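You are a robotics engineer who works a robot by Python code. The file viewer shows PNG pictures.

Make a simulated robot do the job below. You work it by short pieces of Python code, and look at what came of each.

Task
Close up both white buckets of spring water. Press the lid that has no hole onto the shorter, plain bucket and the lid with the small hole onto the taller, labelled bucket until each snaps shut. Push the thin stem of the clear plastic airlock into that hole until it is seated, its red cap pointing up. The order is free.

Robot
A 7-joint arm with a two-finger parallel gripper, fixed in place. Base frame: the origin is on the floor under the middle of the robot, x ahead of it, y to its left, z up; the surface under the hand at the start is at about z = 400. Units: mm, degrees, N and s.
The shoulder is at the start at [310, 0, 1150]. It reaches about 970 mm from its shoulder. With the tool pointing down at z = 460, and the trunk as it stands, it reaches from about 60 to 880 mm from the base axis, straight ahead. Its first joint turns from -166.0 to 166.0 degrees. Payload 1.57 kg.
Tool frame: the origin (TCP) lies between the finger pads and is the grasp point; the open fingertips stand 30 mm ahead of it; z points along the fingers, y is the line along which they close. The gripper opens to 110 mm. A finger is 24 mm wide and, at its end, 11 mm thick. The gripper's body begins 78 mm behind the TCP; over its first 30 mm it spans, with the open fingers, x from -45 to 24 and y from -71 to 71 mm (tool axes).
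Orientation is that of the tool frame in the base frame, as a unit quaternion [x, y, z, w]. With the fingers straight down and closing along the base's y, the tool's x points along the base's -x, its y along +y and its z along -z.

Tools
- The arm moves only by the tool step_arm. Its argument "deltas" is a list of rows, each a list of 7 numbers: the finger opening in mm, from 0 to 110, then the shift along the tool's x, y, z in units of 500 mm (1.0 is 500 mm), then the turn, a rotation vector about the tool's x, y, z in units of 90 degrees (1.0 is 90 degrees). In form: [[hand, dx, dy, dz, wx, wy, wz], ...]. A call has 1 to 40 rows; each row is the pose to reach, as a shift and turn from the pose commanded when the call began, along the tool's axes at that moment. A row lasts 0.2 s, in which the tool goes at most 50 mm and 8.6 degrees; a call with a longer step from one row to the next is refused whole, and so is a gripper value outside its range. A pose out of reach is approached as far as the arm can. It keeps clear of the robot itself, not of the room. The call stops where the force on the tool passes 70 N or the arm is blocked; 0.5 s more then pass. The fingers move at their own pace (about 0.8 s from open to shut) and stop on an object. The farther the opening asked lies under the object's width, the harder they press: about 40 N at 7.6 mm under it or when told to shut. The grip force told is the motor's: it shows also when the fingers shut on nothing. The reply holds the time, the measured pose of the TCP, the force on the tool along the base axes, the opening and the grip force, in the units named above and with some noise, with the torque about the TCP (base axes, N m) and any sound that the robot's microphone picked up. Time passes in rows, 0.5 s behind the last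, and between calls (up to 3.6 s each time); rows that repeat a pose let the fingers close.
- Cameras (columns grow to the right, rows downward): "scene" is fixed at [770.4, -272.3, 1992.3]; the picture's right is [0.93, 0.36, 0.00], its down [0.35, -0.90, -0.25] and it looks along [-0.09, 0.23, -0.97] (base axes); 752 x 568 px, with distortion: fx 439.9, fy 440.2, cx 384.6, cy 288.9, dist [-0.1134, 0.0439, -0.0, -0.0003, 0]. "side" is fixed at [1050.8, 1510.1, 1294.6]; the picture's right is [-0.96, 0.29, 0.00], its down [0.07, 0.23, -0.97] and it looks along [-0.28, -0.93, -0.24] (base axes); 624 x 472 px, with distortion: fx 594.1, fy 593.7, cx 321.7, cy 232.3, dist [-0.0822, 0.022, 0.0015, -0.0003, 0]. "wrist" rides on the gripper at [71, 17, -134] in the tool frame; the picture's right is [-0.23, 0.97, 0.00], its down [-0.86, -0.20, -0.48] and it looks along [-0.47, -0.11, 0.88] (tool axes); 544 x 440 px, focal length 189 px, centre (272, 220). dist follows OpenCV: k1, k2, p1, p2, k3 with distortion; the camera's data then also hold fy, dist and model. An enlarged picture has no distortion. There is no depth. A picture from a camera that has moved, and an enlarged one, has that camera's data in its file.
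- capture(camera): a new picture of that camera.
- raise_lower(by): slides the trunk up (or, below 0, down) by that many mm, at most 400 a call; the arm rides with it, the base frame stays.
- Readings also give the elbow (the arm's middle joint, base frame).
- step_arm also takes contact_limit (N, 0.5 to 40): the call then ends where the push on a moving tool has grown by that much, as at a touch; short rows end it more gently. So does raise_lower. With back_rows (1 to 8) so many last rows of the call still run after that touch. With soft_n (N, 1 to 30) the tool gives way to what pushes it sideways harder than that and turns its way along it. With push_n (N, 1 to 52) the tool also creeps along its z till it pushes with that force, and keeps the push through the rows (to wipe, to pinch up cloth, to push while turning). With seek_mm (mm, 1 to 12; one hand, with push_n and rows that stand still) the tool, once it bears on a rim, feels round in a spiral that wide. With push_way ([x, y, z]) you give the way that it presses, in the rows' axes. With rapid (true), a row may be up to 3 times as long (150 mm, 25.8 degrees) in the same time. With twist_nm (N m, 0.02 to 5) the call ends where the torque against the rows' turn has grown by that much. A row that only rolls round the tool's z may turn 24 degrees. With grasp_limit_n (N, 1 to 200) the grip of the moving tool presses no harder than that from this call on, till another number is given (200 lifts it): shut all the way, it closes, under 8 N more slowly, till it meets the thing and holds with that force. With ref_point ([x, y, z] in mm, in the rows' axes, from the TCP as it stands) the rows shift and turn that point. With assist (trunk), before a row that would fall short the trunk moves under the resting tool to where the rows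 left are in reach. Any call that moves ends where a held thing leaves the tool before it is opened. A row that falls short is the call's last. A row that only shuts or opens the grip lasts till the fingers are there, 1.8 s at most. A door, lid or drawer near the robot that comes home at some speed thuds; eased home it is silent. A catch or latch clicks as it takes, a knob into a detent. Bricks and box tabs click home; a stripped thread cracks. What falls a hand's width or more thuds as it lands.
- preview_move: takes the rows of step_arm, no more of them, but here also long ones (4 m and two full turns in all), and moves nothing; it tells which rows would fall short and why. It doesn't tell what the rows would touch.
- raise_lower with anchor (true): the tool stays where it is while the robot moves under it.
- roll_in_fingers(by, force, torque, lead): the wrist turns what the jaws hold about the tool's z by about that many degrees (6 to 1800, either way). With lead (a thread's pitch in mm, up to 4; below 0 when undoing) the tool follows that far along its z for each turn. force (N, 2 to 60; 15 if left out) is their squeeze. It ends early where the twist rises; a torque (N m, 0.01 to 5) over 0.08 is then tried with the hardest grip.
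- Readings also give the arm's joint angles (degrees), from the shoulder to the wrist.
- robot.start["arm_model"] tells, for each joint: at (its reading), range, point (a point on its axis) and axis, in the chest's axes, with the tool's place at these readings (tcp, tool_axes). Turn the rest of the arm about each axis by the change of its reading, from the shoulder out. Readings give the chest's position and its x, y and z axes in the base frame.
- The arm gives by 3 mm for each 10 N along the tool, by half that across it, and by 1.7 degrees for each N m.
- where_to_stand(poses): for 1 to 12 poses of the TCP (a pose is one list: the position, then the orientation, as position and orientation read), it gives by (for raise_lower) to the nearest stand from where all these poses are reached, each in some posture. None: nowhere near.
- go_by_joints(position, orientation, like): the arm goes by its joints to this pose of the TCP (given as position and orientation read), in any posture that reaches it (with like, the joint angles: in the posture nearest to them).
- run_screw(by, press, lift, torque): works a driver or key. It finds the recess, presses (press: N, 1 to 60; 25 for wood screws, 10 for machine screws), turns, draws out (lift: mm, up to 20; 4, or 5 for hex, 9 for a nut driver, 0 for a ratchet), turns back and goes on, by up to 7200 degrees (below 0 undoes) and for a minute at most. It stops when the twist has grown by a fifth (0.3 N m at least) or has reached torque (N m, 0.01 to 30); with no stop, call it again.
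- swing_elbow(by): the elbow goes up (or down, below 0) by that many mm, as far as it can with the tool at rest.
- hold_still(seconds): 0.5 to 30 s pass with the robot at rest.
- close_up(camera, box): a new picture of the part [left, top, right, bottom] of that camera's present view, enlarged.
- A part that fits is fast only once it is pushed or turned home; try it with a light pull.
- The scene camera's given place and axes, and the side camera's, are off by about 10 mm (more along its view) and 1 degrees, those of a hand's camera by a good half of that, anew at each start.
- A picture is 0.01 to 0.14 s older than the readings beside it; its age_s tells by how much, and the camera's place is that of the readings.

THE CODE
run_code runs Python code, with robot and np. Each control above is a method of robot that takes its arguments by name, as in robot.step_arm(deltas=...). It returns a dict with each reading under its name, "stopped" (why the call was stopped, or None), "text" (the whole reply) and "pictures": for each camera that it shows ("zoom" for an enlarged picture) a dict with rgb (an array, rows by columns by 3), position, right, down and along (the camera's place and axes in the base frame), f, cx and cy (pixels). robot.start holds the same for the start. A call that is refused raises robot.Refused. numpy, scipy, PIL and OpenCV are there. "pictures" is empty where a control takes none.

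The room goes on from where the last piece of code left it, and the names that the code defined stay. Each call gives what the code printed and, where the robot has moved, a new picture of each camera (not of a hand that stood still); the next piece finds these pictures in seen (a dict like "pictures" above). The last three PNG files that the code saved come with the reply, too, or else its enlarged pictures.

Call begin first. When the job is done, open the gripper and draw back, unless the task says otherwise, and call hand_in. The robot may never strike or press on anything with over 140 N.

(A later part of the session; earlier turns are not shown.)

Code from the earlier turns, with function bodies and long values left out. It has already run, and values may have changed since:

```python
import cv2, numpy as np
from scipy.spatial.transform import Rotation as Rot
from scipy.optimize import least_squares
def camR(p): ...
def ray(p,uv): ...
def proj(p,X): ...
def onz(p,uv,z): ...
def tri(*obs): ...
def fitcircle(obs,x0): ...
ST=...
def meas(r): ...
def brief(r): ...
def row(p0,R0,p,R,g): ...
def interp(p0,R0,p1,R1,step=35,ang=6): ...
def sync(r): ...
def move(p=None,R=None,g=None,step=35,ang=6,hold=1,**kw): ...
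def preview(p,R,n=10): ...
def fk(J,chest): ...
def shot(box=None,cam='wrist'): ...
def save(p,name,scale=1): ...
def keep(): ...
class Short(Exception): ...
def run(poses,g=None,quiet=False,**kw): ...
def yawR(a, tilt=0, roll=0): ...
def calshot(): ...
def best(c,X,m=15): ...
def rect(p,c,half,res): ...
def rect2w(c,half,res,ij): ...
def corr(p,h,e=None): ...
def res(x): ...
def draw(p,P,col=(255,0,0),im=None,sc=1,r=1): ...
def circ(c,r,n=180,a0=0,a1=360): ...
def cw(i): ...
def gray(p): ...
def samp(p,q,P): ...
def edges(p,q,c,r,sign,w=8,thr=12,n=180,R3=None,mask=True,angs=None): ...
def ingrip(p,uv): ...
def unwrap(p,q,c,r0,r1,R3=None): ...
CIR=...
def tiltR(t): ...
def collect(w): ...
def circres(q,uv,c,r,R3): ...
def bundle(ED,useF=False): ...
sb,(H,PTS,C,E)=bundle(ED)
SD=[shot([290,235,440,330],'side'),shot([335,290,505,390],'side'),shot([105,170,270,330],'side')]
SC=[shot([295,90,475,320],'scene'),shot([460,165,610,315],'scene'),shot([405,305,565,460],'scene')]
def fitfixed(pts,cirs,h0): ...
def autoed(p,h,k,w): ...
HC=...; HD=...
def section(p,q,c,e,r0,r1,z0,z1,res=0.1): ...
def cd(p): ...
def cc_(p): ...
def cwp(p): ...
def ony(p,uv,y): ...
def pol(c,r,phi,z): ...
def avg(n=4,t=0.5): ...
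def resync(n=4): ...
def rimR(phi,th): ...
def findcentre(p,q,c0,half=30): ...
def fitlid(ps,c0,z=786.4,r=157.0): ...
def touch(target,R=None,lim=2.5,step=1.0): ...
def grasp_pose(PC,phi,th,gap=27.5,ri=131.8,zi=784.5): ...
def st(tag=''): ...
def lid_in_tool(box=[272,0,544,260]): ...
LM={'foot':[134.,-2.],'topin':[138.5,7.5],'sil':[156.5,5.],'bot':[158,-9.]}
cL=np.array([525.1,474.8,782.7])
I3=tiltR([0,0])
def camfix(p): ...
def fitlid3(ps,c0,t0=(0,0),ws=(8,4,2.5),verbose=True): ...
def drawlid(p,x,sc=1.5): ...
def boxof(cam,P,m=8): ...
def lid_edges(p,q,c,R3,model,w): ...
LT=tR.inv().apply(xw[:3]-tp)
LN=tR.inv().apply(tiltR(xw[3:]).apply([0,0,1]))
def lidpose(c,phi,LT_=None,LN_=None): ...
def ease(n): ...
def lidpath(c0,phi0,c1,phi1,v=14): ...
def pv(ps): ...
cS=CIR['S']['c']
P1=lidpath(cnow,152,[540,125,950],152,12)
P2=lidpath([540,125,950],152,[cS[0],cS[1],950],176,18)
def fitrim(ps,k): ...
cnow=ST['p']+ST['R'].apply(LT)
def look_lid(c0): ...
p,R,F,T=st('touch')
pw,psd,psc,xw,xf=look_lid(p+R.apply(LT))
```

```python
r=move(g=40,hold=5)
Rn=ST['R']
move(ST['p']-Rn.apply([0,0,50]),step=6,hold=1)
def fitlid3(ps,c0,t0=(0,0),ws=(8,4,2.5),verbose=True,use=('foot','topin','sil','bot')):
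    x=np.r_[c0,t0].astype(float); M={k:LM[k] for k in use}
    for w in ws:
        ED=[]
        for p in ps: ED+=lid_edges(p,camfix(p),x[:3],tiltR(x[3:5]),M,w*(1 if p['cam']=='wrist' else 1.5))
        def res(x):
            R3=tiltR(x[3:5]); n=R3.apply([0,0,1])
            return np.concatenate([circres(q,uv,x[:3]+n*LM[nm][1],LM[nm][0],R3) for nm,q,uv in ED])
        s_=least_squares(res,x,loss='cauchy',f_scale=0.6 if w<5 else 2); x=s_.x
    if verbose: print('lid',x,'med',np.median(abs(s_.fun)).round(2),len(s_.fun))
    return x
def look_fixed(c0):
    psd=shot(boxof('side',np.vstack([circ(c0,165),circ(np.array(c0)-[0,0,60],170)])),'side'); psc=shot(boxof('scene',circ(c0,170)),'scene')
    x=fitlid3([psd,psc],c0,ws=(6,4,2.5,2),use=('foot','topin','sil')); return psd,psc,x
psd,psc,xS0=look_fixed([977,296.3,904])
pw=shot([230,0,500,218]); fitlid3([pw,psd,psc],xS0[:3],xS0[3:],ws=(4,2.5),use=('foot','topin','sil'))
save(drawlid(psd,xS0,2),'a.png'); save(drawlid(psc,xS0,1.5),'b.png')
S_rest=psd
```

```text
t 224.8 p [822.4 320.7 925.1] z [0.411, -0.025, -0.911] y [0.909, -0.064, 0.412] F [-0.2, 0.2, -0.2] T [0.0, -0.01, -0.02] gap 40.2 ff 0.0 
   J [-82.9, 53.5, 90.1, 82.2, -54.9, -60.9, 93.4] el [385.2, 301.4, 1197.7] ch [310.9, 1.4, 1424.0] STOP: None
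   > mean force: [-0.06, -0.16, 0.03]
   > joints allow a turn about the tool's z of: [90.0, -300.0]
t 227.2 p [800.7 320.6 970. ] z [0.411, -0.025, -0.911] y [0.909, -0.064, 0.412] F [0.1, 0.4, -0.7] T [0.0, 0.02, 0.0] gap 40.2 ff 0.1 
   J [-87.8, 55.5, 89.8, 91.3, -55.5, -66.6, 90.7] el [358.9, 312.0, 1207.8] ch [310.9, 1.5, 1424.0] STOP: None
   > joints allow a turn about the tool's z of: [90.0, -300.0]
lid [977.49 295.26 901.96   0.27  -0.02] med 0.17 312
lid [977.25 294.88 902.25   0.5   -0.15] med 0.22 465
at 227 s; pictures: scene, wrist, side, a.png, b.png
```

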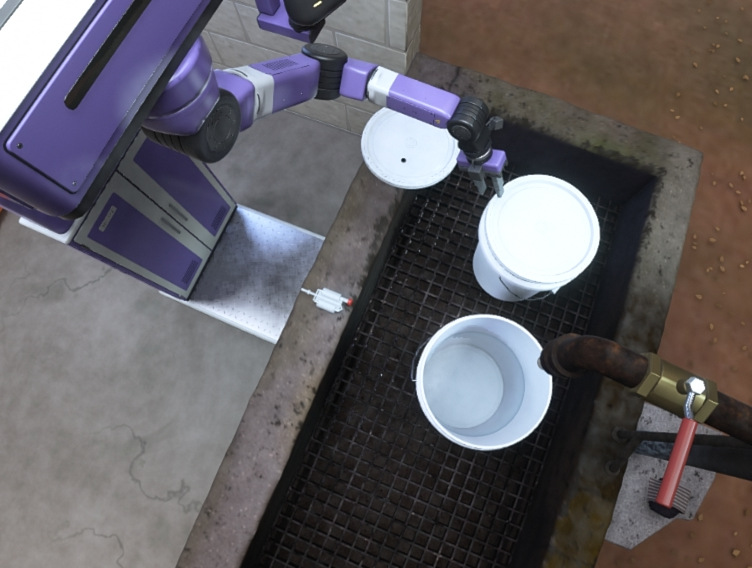

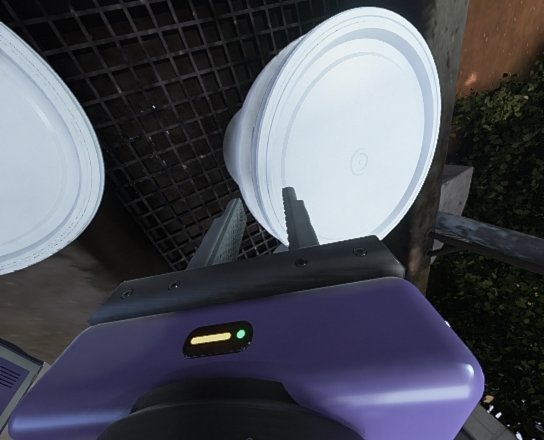

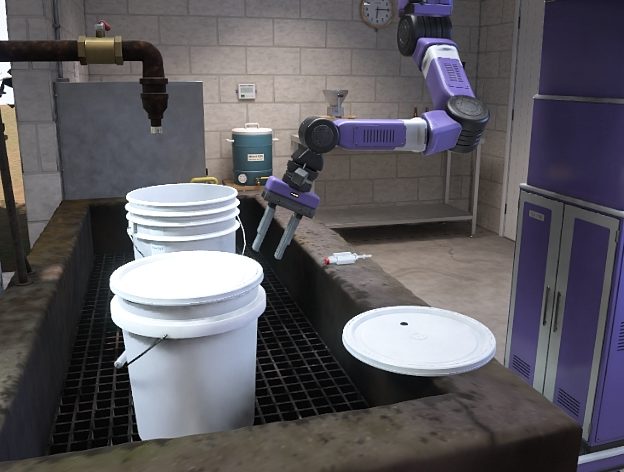

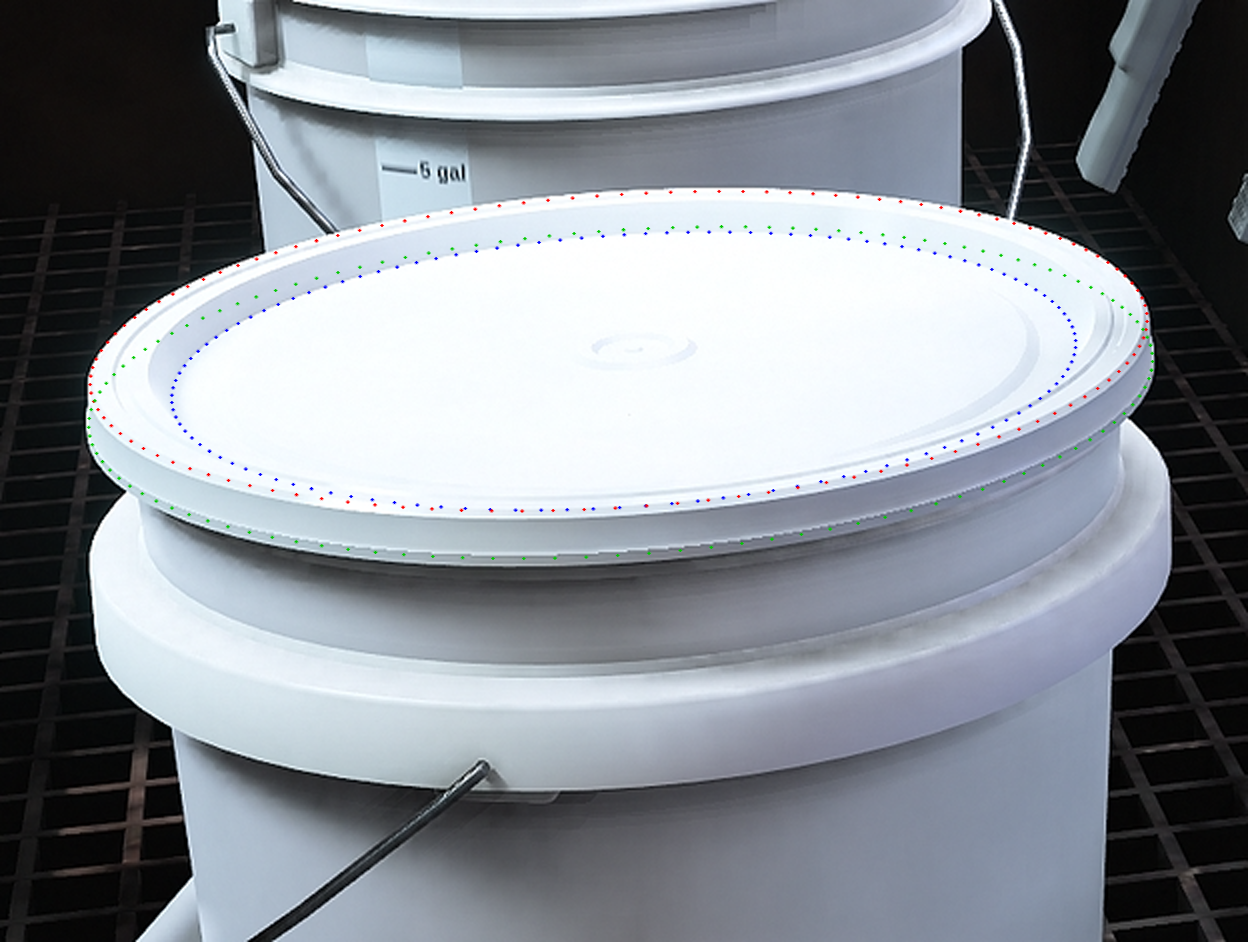

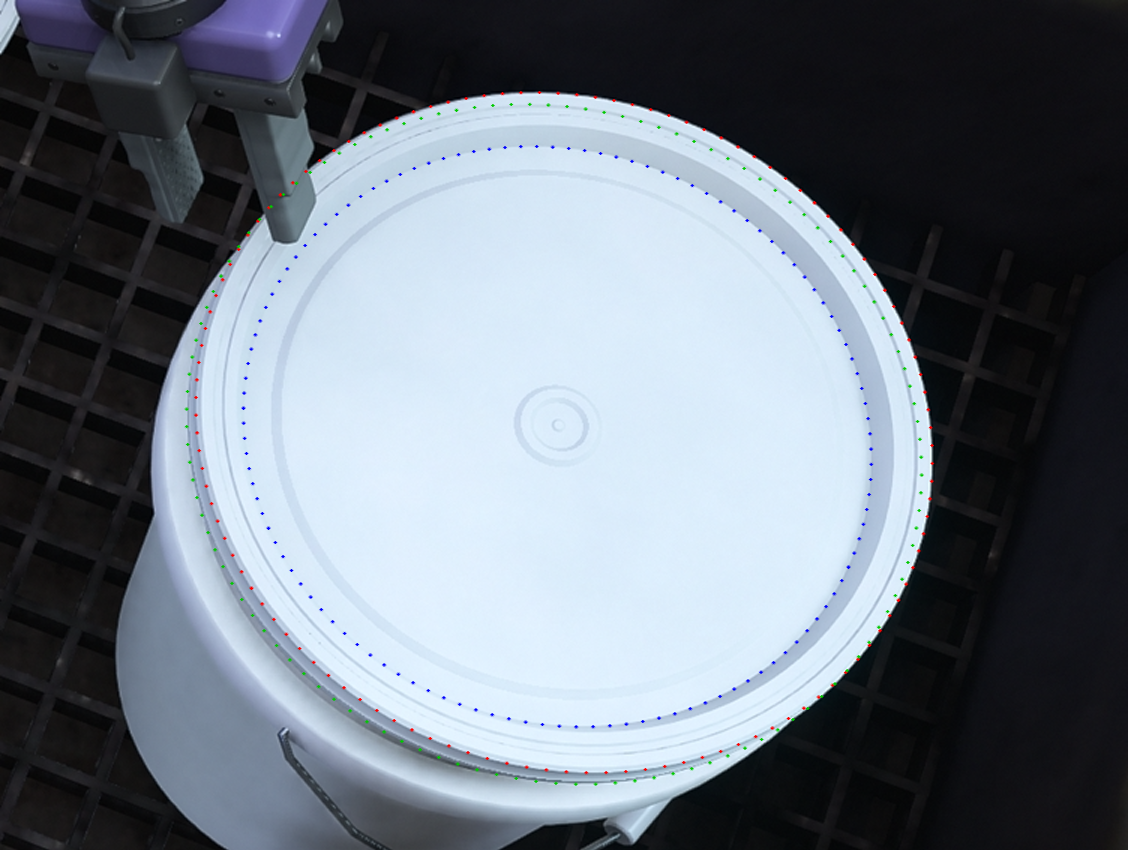

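```python
move(ST['p']+[0,0,30],step=15,quiet=True)
r=robot.raise_lower(by=-150,anchor=True); brief(r); sync(r)
Rp=yawR(24,-10)
def tip2tcp(tip,R): return np.array(tip,float)-R.apply([0,0,30])
top=tip2tcp([977.3,295.5,904+45],Rp)
ps=interp(ST['p'],ST['R'],top,Rp,25,6)+interp(top,Rp,top-[0,0,70],Rp,25,6)
if pv(ps):
    move(top,Rp,g=0,step=25,ang=6); resync(1)
    move(top-[0,0,33],Rp,step=10)
    print(touch(top-[0,0,55],Rp,lim=3))
```

```text
t 230.8 p [ 800.8  320.6 1000. ] z [0.411, -0.025, -0.911] y [0.909, -0.064, 0.412] F [-0.3, 0.6, 0.2] T [0.02, -0.01, 0.02] gap 40.2 ff 0.1 
   J [-86.3, 69.0, 78.7, 102.5, -67.8, -80.8, 82.5] el [367.9, 354.5, 1147.1] ch [311.0, 1.6, 1277.0] STOP: None
every row is in reach
t 235.2 p [972.1 293.7 977.9] z [0.154, 0.069, -0.986] y [-0.406, 0.914, 0.001] F [0.6, -0.8, 0.0] T [-0.01, 0.02, -0.01] gap 0.2 ff 30.4 
   J [-44.0, 72.3, 59.2, 50.1, -52.6, -91.2, -21.6] el [596.1, 230.5, 1177.9] ch [312.0, 0.8, 1274.4] STOP: None
   > joints allow a turn about the tool's z of: [200.0, -160.0]
resync dp [-0.54  0.22 -0.54] dR [ 0.    0.04 -0.25] F [-0.8  0.1  0.8] T [0.0, -0.01, 0.01]
t 237.1 p [972.4 294.1 945.3] z [0.156, 0.072, -0.985] y [-0.412, 0.911, 0.002] F [-0.1, 0.1, -0.3] T [0.0, -0.02, 0.02] gap 0.2 ff 31.4 
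   J [-43.3, 70.1, 59.4, 48.2, -51.1, -88.2, -21.1] el [600.2, 226.7, 1162.2] ch [312.0, 0.8, 1274.4] STOP: None
   > joints allow a turn about the tool's z of: [200.0, -160.0]
(True, array([974.8 , 292.8 , 933.95]), array([ 0.1 , -0.6 , -0.15]))
at 241 s; pictures: scene, wrist, side
```

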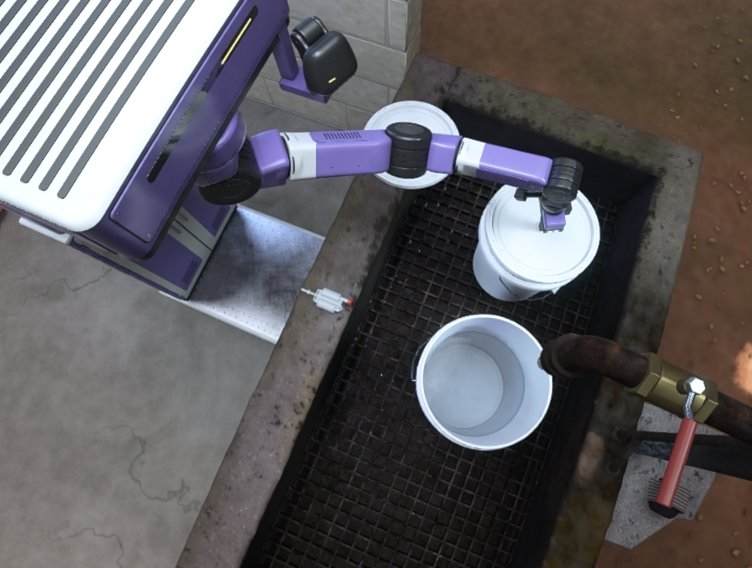

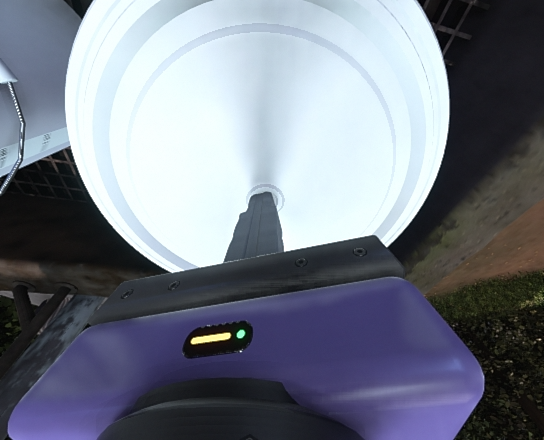

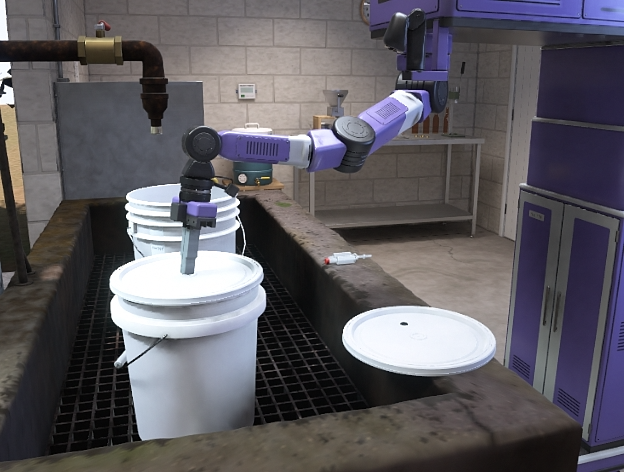

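```python
def extra(r):
    return [l for l in r['text'].split('\n') if not l.startswith(('time_s','position','orientation','wrist_force','wrist_torque','finger_gap','finger_force','joint angles','elbow','trunk travel','chest','joints allow'))]
def press(fmax,dz=2.0,n=12,d=(0,0,-1)):
    d=np.array(d,float)
    for i in range(n):
        r=move(ST['p']+d*dz,step=1.0,hold=2,quiet=True)
        F=np.array(r.get('mean force',r['wrist_force']))
        ex=extra(r); print(i,'cmd z',ST['p'][2].round(1),'pos',r['position'],'F',r['wrist_force'],'T',r['wrist_torque'],ex)
        if any(('mean force' not in l) for l in ex) or -F@d>fmax: break
    return r
ref=shot([100,240,275,345],'side')
r=press(50)
now=shot([100,240,275,345],'side'); save(np.dstack([gray(ref),gray(now),gray(now)]),'a.png',2)
```

```text
0 cmd z 932.0 pos [974.7, 292.9, 933.7] F [-0.6, 1.5, 3.6] T [-0.02, -0.03, -0.02] ['mean force: [-1.07, 1.05, 3.38]']
1 cmd z 930.0 pos [975.1, 293.0, 933.7] F [-2.2, 0.3, 7.8] T [-0.06, 0.16, 0.0] ['mean force: [-2.89, -0.61, 7.65]']
2 cmd z 928.0 pos [975.1, 293.0, 933.7] F [-1.5, 0.3, 11.4] T [0.0, 0.12, -0.02] ['mean force: [-1.59, 0.29, 11.25]']
3 cmd z 926.0 pos [975.1, 293.0, 933.6] F [-2.9, -0.2, 16.4] T [-0.03, 0.17, -0.01] ['mean force: [-2.61, 0.22, 16.89]']
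4 cmd z 924.0 pos [975.1, 293.0, 933.6] F [-3.0, 0.0, 21.0] T [-0.08, 0.24, 0.0] ['mean force: [-3.14, -0.24, 19.95]']
5 cmd z 922.0 pos [975.1, 293.0, 933.6] F [-4.7, 0.4, 23.6] T [-0.1, 0.3, 0.01] ['mean force: [-4.09, -0.21, 24.13]']
6 cmd z 920.0 pos [975.1, 293.0, 933.6] F [-4.1, -1.0, 28.4] T [-0.12, 0.28, 0.0] ['mean force: [-5.22, -0.32, 27.52]']
7 cmd z 918.0 pos [975.1, 293.0, 933.6] F [-3.8, -1.1, 31.4] T [-0.12, 0.32, 0.05] ['mean force: [-5.17, -1.76, 30.96]']
8 cmd z 916.0 pos [975.1, 293.0, 933.6] F [-6.5, -0.3, 35.8] T [-0.07, 0.37, -0.01] ['mean force: [-6.96, -0.21, 34.72]']
9 cmd z 914.0 pos [975.2, 293.0, 933.5] F [-7.8, -2.4, 38.1] T [-0.18, 0.5, -0.02] ['mean force: [-9.55, -2.5, 38.76]']
10 cmd z 912.0 pos [975.2, 293.0, 933.5] F [-7.0, -1.9, 41.5] T [-0.18, 0.5, 0.03] ['mean force: [-7.66, -0.72, 41.94]']
11 cmd z 910.0 pos [975.1, 293.0, 933.5] F [-8.6, -1.7, 46.0] T [-0.2, 0.48, 0.03] ['mean force: [-7.82, -3.01, 45.53]']
at 252 s; pictures: scene, wrist, side, a.png
```

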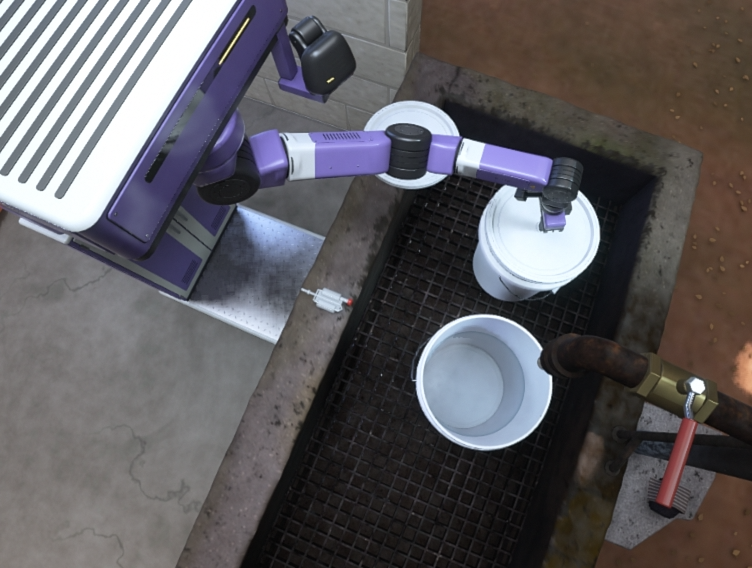

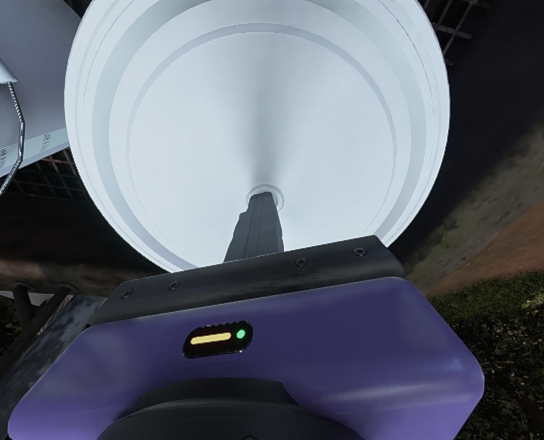

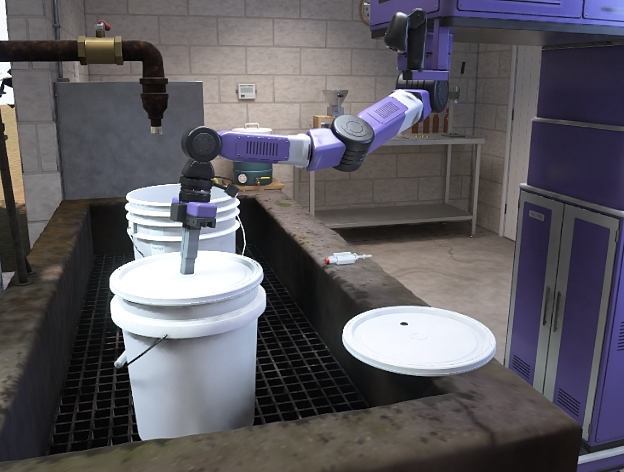

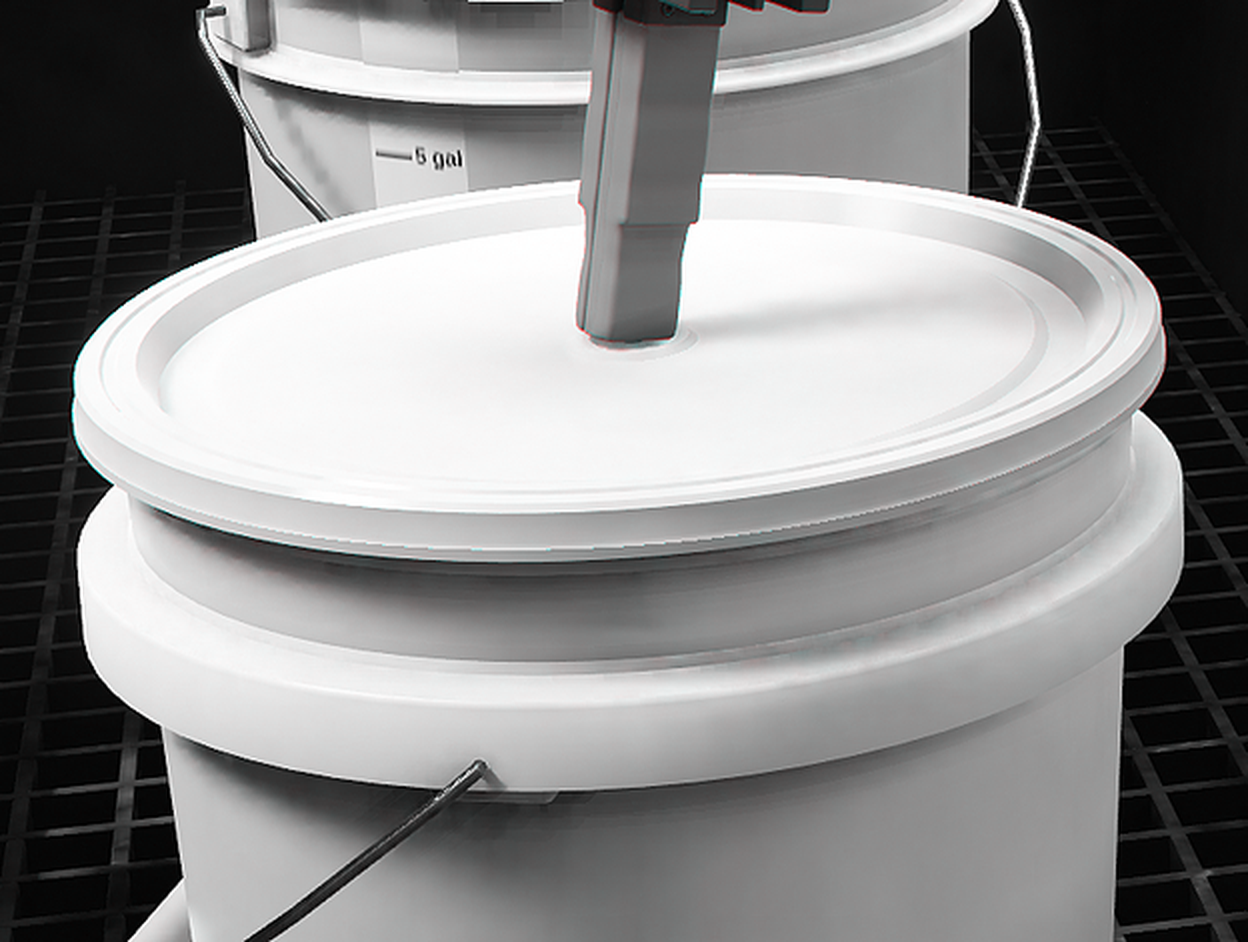

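```python
r=press(61,n=6)
r=robot.hold_still(seconds=1.5); print(r['position'],r['wrist_force'],extra(r))
now=shot([100,240,275,345],'side'); save(np.dstack([gray(ref),gray(now),gray(now)]),'a.png',2)
r=move([ST['p'][0],ST['p'][1],945],step=4,hold=1)
```

```text
0 cmd z 908.0 pos [975.3, 293.1, 933.5] F [-10.1, -3.5, 48.2] T [-0.25, 0.6, 0.03] ['mean force: [-10.35, -4.23, 47.49]']
1 cmd z 906.0 pos [973.4, 294.7, 934.2] F [-13.8, -3.2, 53.5] T [-0.25, 0.79, -0.02] ['mean force: [-13.75, -2.87, 54.27]', 'heard: snap']
[973.4, 294.7, 934.2] [-13.8, -2.8, 53.3] ['mean force: [-13.72, -2.28, 54.1]']
t 258.4 p [974.4 293.4 943.6] z [0.156, 0.07, -0.985] y [-0.412, 0.911, -0.0] F [-0.8, -0.2, 0.8] T [0.01, 0.03, -0.03] gap 0.2 ff 31.5 
   J [-42.9, 69.7, 58.0, 47.9, -49.8, -88.5, -20.6] el [599.7, 228.0, 1161.5] ch [310.2, 1.2, 1275.1] STOP: None
   > joints allow a turn about the tool's z of: [200.0, -160.0]
at 258 s; pictures: scene, wrist, side, a.png
```

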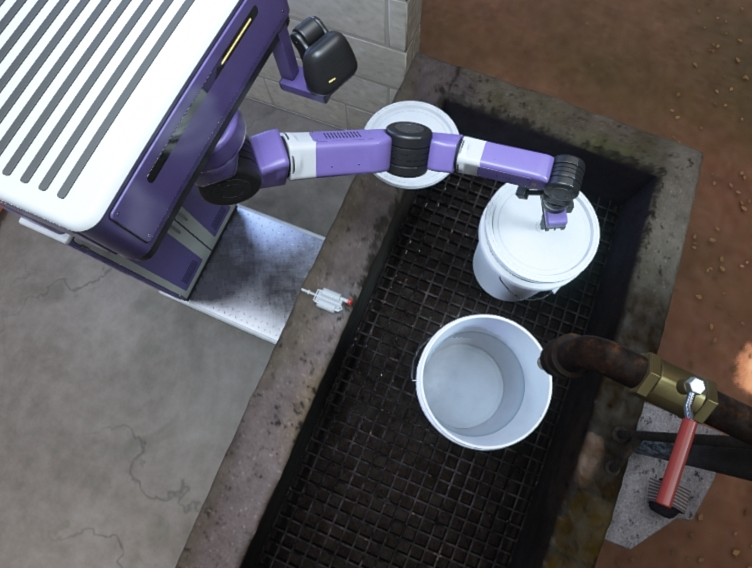

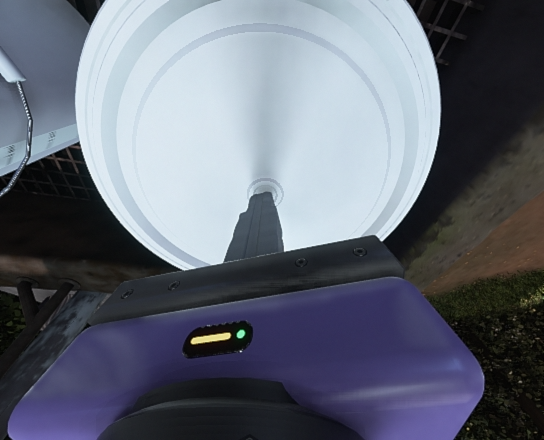

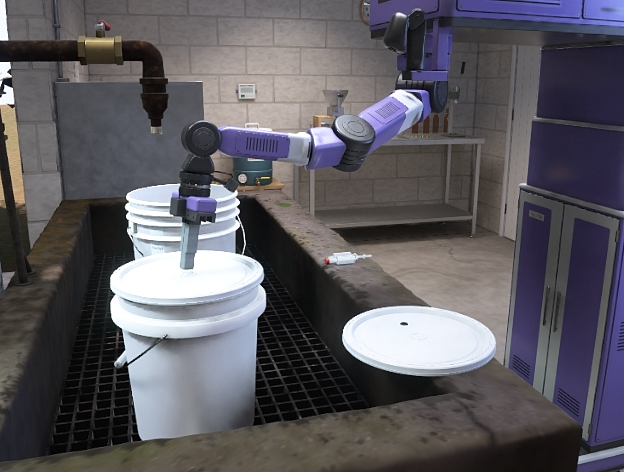

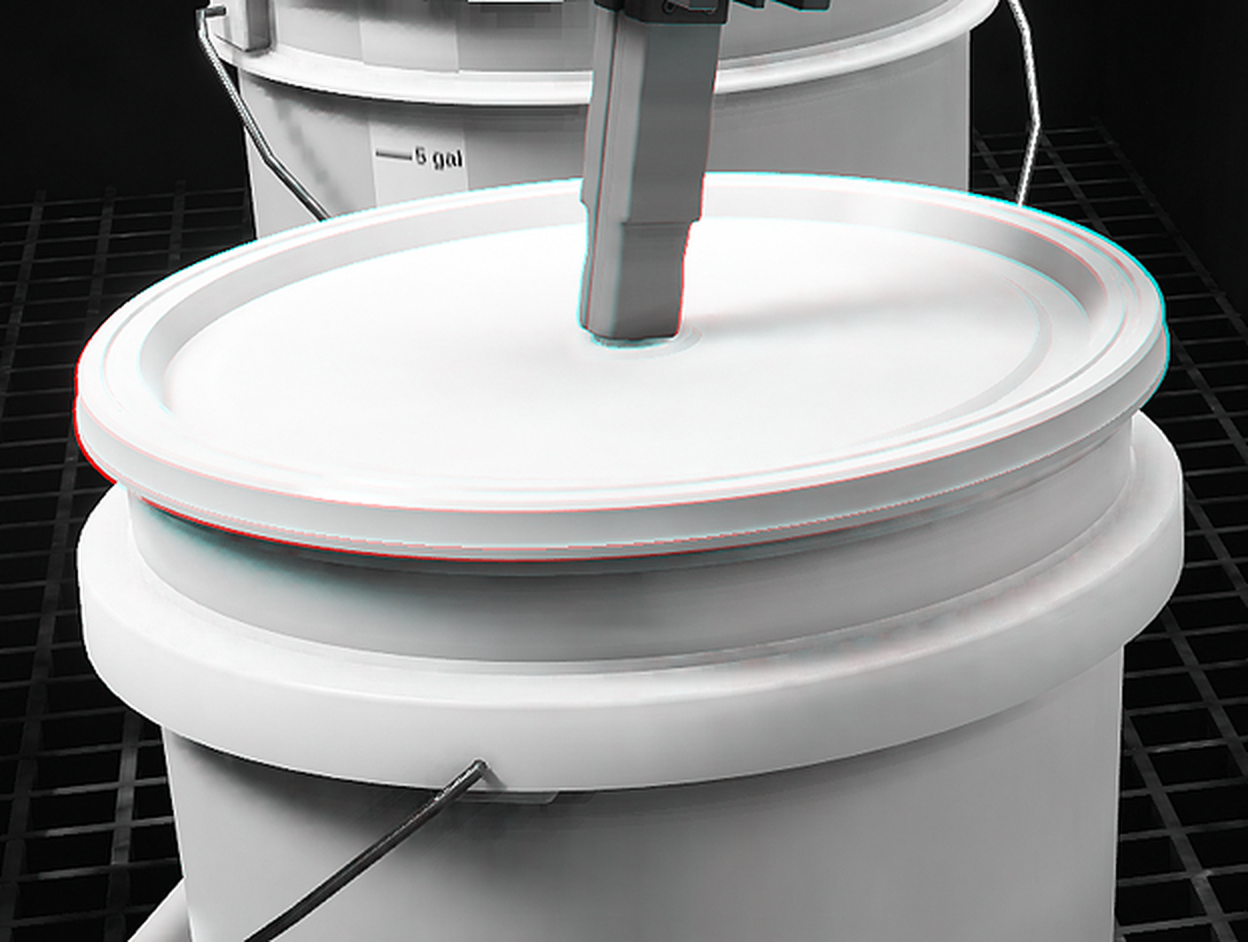

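```python
move(ST['p']+[0,0,50],step=20,quiet=True)
move([760,330,1020],yawR(-20,-10),g=46,step=30)
r=robot.raise_lower(by=150,anchor=True); brief(r); sync(r)
psd,psc,xS1=look_fixed([977,296.3,903])
move([520,440,940],yawR(-60),step=30)
pw=[shot([136,0,408,220]),shot([200,0,472,220])]
xL=fitlid3(pw,cL,ws=(4,2.5,2)); print(findcentre(pw[0],cwp(pw[0]),cL))
for phi in (208,195,180):
    Gp,Rg=grasp_pose(xL[:3],phi,24)
    print(phi,Gp); pv(interp(ST['p'],ST['R'],Gp-Rg.apply([0,0,60]),Rg,30,6)+interp(Gp-Rg.apply([0,0,60]),Rg,Gp,Rg,20,8))
save(drawlid(pw[0],xL,2),'a.png')
```

```text
t 261.8 p [ 758.   329.9 1020.8] z [0.164, -0.057, -0.985] y [0.342, 0.94, 0.002] F [-0.8, -0.7, 0.0] T [0.01, -0.01, -0.04] gap 45.6 ff 0.0 
   J [-82.4, 70.1, 71.7, 97.4, -73.3, -99.8, 11.1] el [392.9, 356.3, 1156.3] ch [310.9, 1.7, 1276.5] STOP: None
   > joints allow a turn about the tool's z of: [160.0, -190.0]
t 264.4 p [ 758.2  330.  1020. ] z [0.164, -0.057, -0.985] y [0.342, 0.94, 0.002] F [0.4, -0.3, -0.4] T [0.0, -0.03, 0.01] gap 45.6 ff 0.0 
   J [-84.6, 59.6, 82.1, 91.6, -62.3, -88.0, 17.1] el [377.7, 327.6, 1232.7] ch [310.2, 1.0, 1421.9] STOP: None
lid [976.69 295.93 902.84   0.26  -0.01] med 0.23 328
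t 267.3 p [518.7 440.8 941.1] z [-0.001, -0.006, -1.0] y [0.866, 0.5, -0.004] F [-0.6, 0.9, 0.4] T [0.02, -0.03, 0.0] gap 45.6 ff 0.0 
   J [-114.4, 63.0, 100.7, 95.2, -62.1, -82.9, 74.9] el [206.7, 323.3, 1246.3] ch [310.6, 1.8, 1424.7] STOP: None
   > joints allow a turn about the tool's z of: [100.0, -280.0]
lid [525.56 475.26 781.33  -0.04  -0.12] med 0.02 424
[525.61 475.31 782.7 ]
208 [387.32 401.76 806.31]
every row is in reach
195 [374.33 434.74 806.31]
every row is in reach
180 [369.   475.26 806.31]
every row is in reach
at 267 s; pictures: scene, wrist, side, a.png
```

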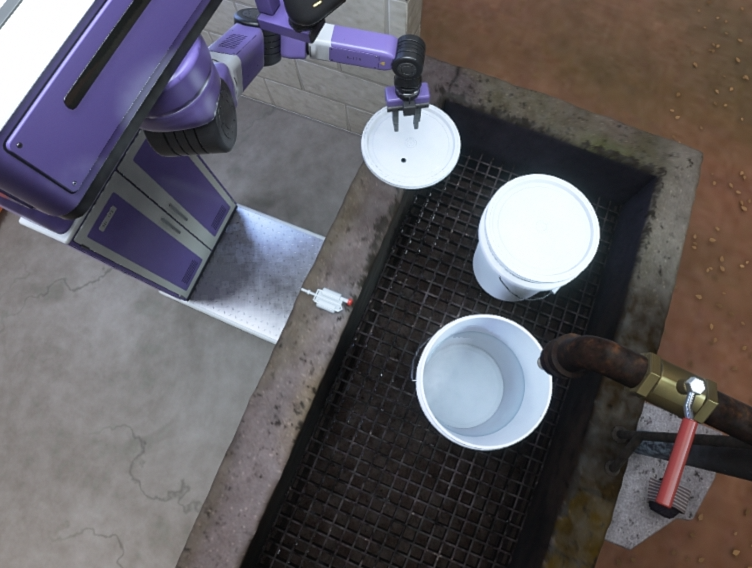

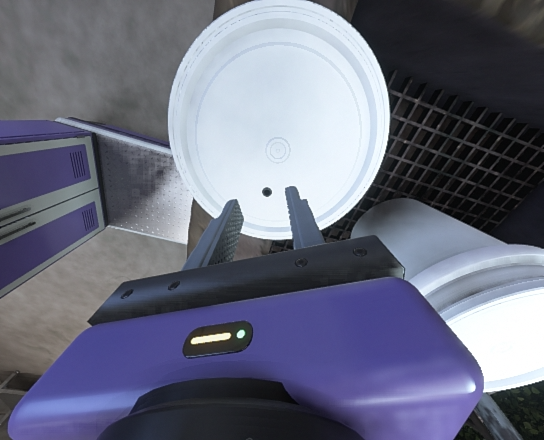

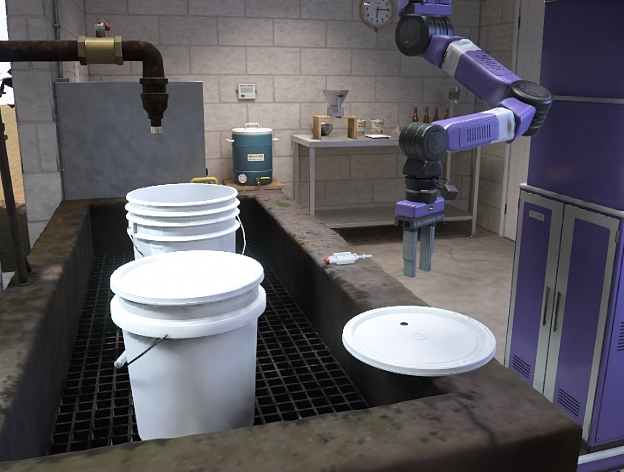

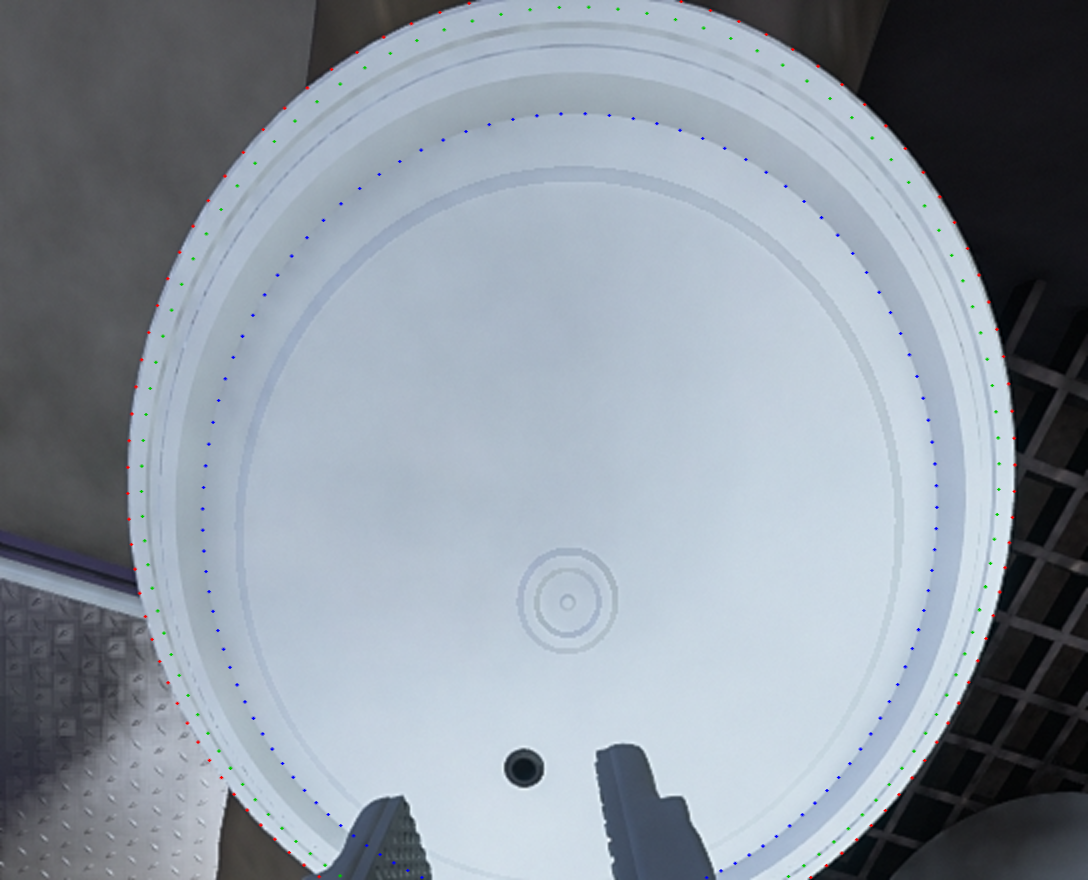

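```python
phi=205; Gp,Rg=grasp_pose([525.4,475.1],phi,24)
move(Gp-Rg.apply([0,0,60]),Rg,g=46,step=25,ang=5)
move(Gp-Rg.apply([0,0,22]),Rg,step=12,quiet=True); resync(1)
r=move(Gp+[0,0,3],Rg,step=3,hold=0,contact_limit=3); resync(1)
move(Gp+[0,0,2.5],Rg,g=33,step=3,hold=3)
print(touch(Gp+[0,0,-6],Rg,step=0.6),Gp)
a=shot([440,290,530,358],'side'); save(a,'a.png',1.5)
p=shot([180,120,360,265]); save(p,'b.png',1.5)
```

```text
t 270.1 p [363.6 398.9 860.5] z [0.369, 0.176, -0.913] y [0.827, 0.386, 0.409] F [0.1, -1.0, 0.5] T [0.02, 0.0, 0.02] gap 45.6 ff 0.0 
   J [-156.0, 60.3, 124.0, 106.3, -54.0, -47.1, 100.6] el [30.2, 159.3, 1217.8] ch [309.9, 1.6, 1424.9] STOP: None
   > joints allow a turn about the tool's z of: [120.0, -280.0]
resync dp [1.   1.15 0.99] dR [ 0.11  0.04 -0.02] F [-0.3  1.  -0.7] T [-0.04, -0.03, 0.04]
t 273.6 p [384.2 408.  808.1] z [0.37, 0.172, -0.913] y [0.828, 0.385, 0.408] F [-0.4, -0.7, 0.9] T [0.01, 0.01, 0.02] gap 45.6 ff 0.0 
   J [-151.3, 54.8, 124.2, 96.2, -53.0, -43.2, 103.1] el [62.6, 168.8, 1188.9] ch [310.5, 0.9, 1425.0] STOP: None
   > joints allow a turn about the tool's z of: [120.0, -290.0]
resync dp [ 0.49 -0.93 -1.21] dR [0.14 0.12 0.16] F [ 0.2 -0.5  0.6] T [0.02, -0.01, 0.01]
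t 274.9 p [382.5 410.6 809. ] z [0.371, 0.165, -0.914] y [0.827, 0.39, 0.406] F [0.5, -0.7, 0.5] T [0.01, -0.02, 0.03] gap 32.7 ff 0.1 
   J [-150.8, 55.1, 123.9, 95.8, -54.4, -43.2, 103.7] el [61.4, 173.3, 1188.2] ch [310.5, 0.9, 1425.0] STOP: None
   > mean force: [-0.09, -0.2, 0.03]
   > joints allow a turn about the tool's z of: [120.0, -290.0]
(True, array([383.3, 409.1, 805.2]), array([1.1 , 0.35, 0.3 ])) [383.51 408.93 806.31]
at 279 s; pictures: scene, wrist, side, a.png, b.png
```

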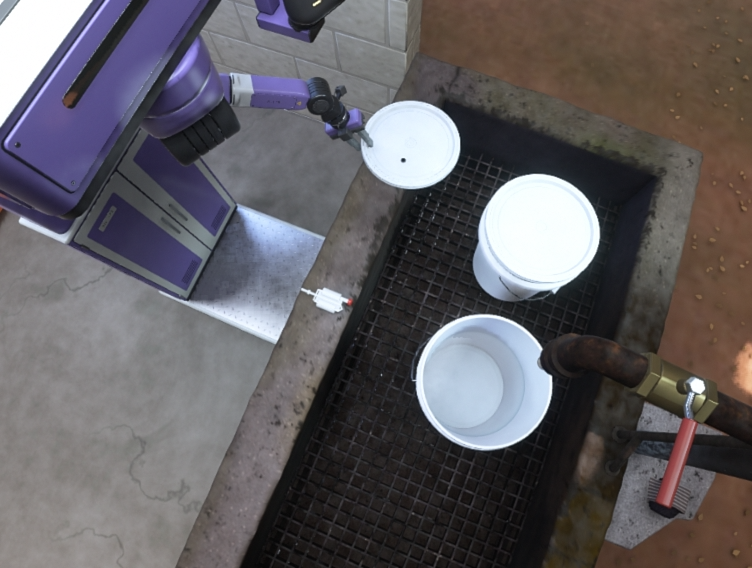

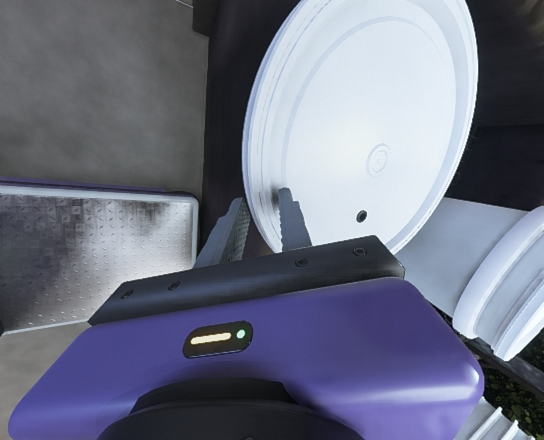

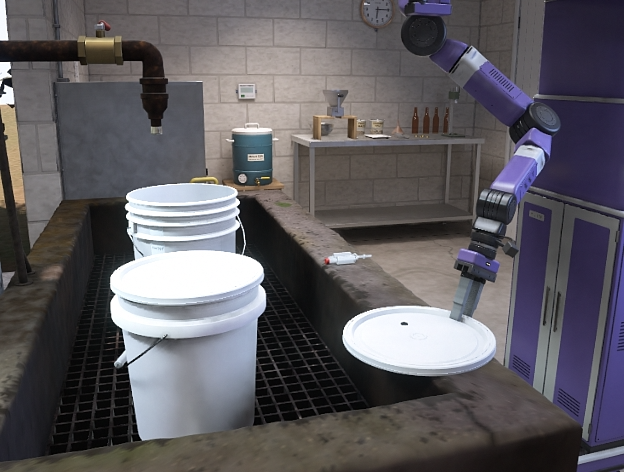

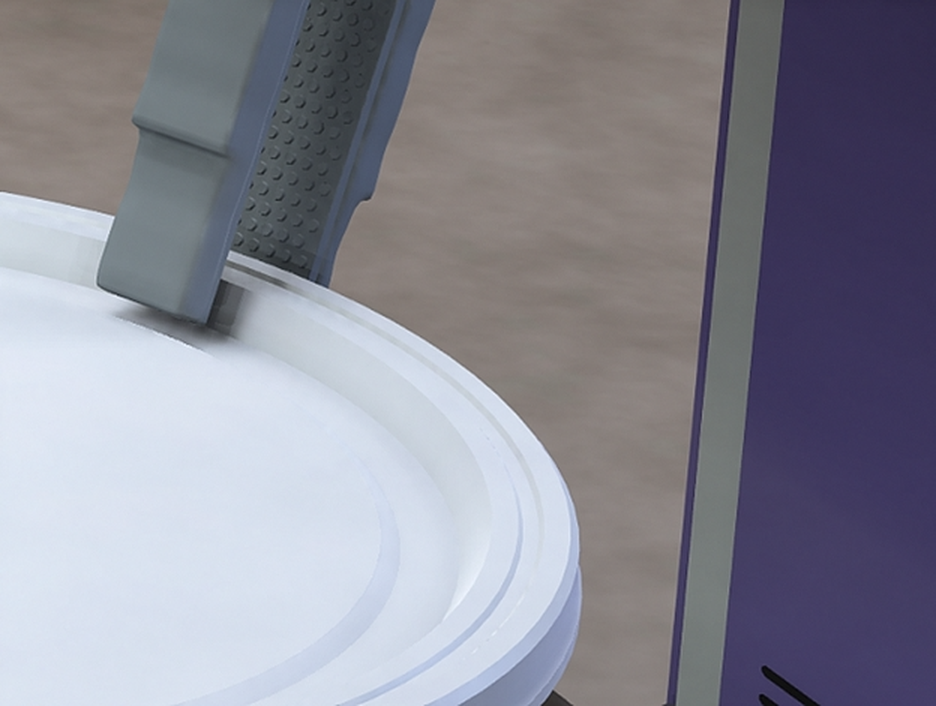

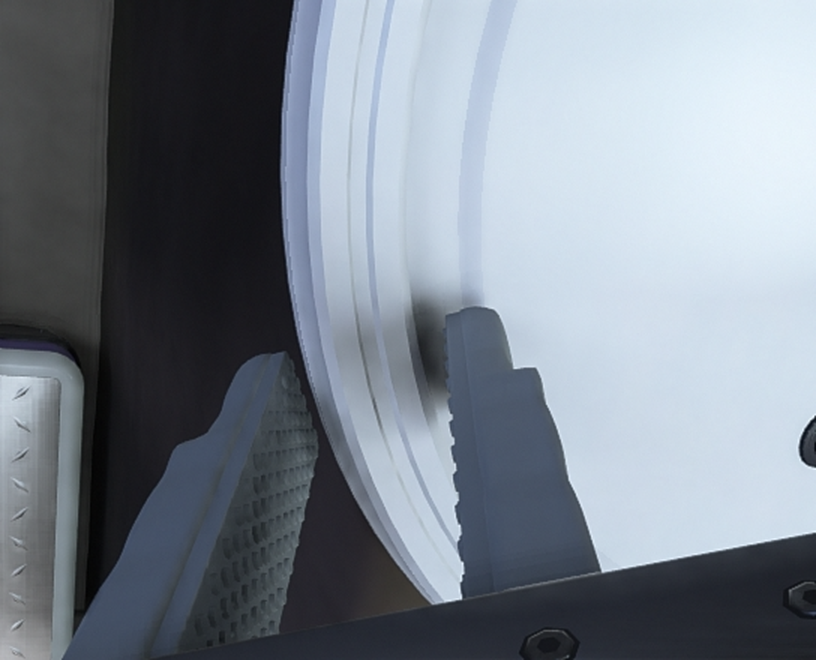

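```python
r=move(g=18,hold=5); st('gripped')
move(ST['p']+[-15,-4,1.2],step=4,hold=1,quiet=True); st('slid')
ok=True
for dz in (3,3,3,8,10):
    r=move(ST['p']+[0,0,dz],step=1.5,hold=1,quiet=True); print(r['finger_gap'],r['finger_force'],extra(r)); st('lift')
    if ST['last']['finger_gap']<22: ok=False; break
if ok:
    w1=lid_in_tool(); robot.hold_still(seconds=5); st('after 5 s'); w2=lid_in_tool()
    save(np.dstack([gray(w1),gray(w2),gray(w2)]),'a.png',2)
a=shot([335,275,520,385],'side'); save(a,'b.png',1.5)
```

```text
t 280.4 p [383.1 410.1 804.8] z [0.375, 0.168, -0.912] y [0.828, 0.381, 0.411] F [0.2, 0.0, 4.9] T [-0.08, -0.07, -0.18] gap 27.5 ff 39.0 
   J [-150.8, 54.9, 124.3, 95.2, -54.2, -42.4, 104.2] el [65.8, 177.4, 1189.6] ch [310.4, 0.7, 1425.1] STOP: None
   > mean force: [0.21, 0.36, 3.24]
   > joints allow a turn about the tool's z of: [120.0, -290.0]
gripped [383.1 410.1 804.8] F [-0.05  0.5   3.4 ] T [-0.19, 0.1, -0.025] gap 27.5 39.3 th 24.11
slid [368.8 405.2 806.2] F [ 0.   -0.25 -0.65] T [0.03, 0.095, -0.025] gap 27.1 37.8 th 24.05
27.1 38.8 []
lift [367.8 405.8 808.6] F [-0.45 -0.05 -2.1 ] T [-0.145, 0.285, 0.01] gap 27.1 38.7 th 23.57
27.1 38.6 []
lift [367.6  405.15 811.6 ] F [-0.25  0.   -1.75] T [-0.165, 0.26, 0.005] gap 27.1 38.9 th 23.57
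27.1 38.7 []
lift [368.85 404.35 814.95] F [-0.3 -0.1 -2.2] T [-0.135, 0.285, -0.025] gap 27.1 39.0 th 23.57
27.1 38.9 []
lift [368.  406.3 822. ] F [ 0.4   0.1  -2.15] T [-0.12, 0.27, 0.01] gap 27.1 38.8 th 24.1
27.1 38.4 []
lift [367.1 404.9 832.1] F [-0.25  0.65 -2.  ] T [-0.135, 0.275, -0.01] gap 27.1 38.9 th 24.1
after 5 s [367.1 404.9 832.1] F [-0.5  0.  -2.7] T [-0.15, 0.275, 0.0] gap 27.1 38.2 th 24.1
at 301 s; pictures: scene, wrist, side, a.png, b.png
```

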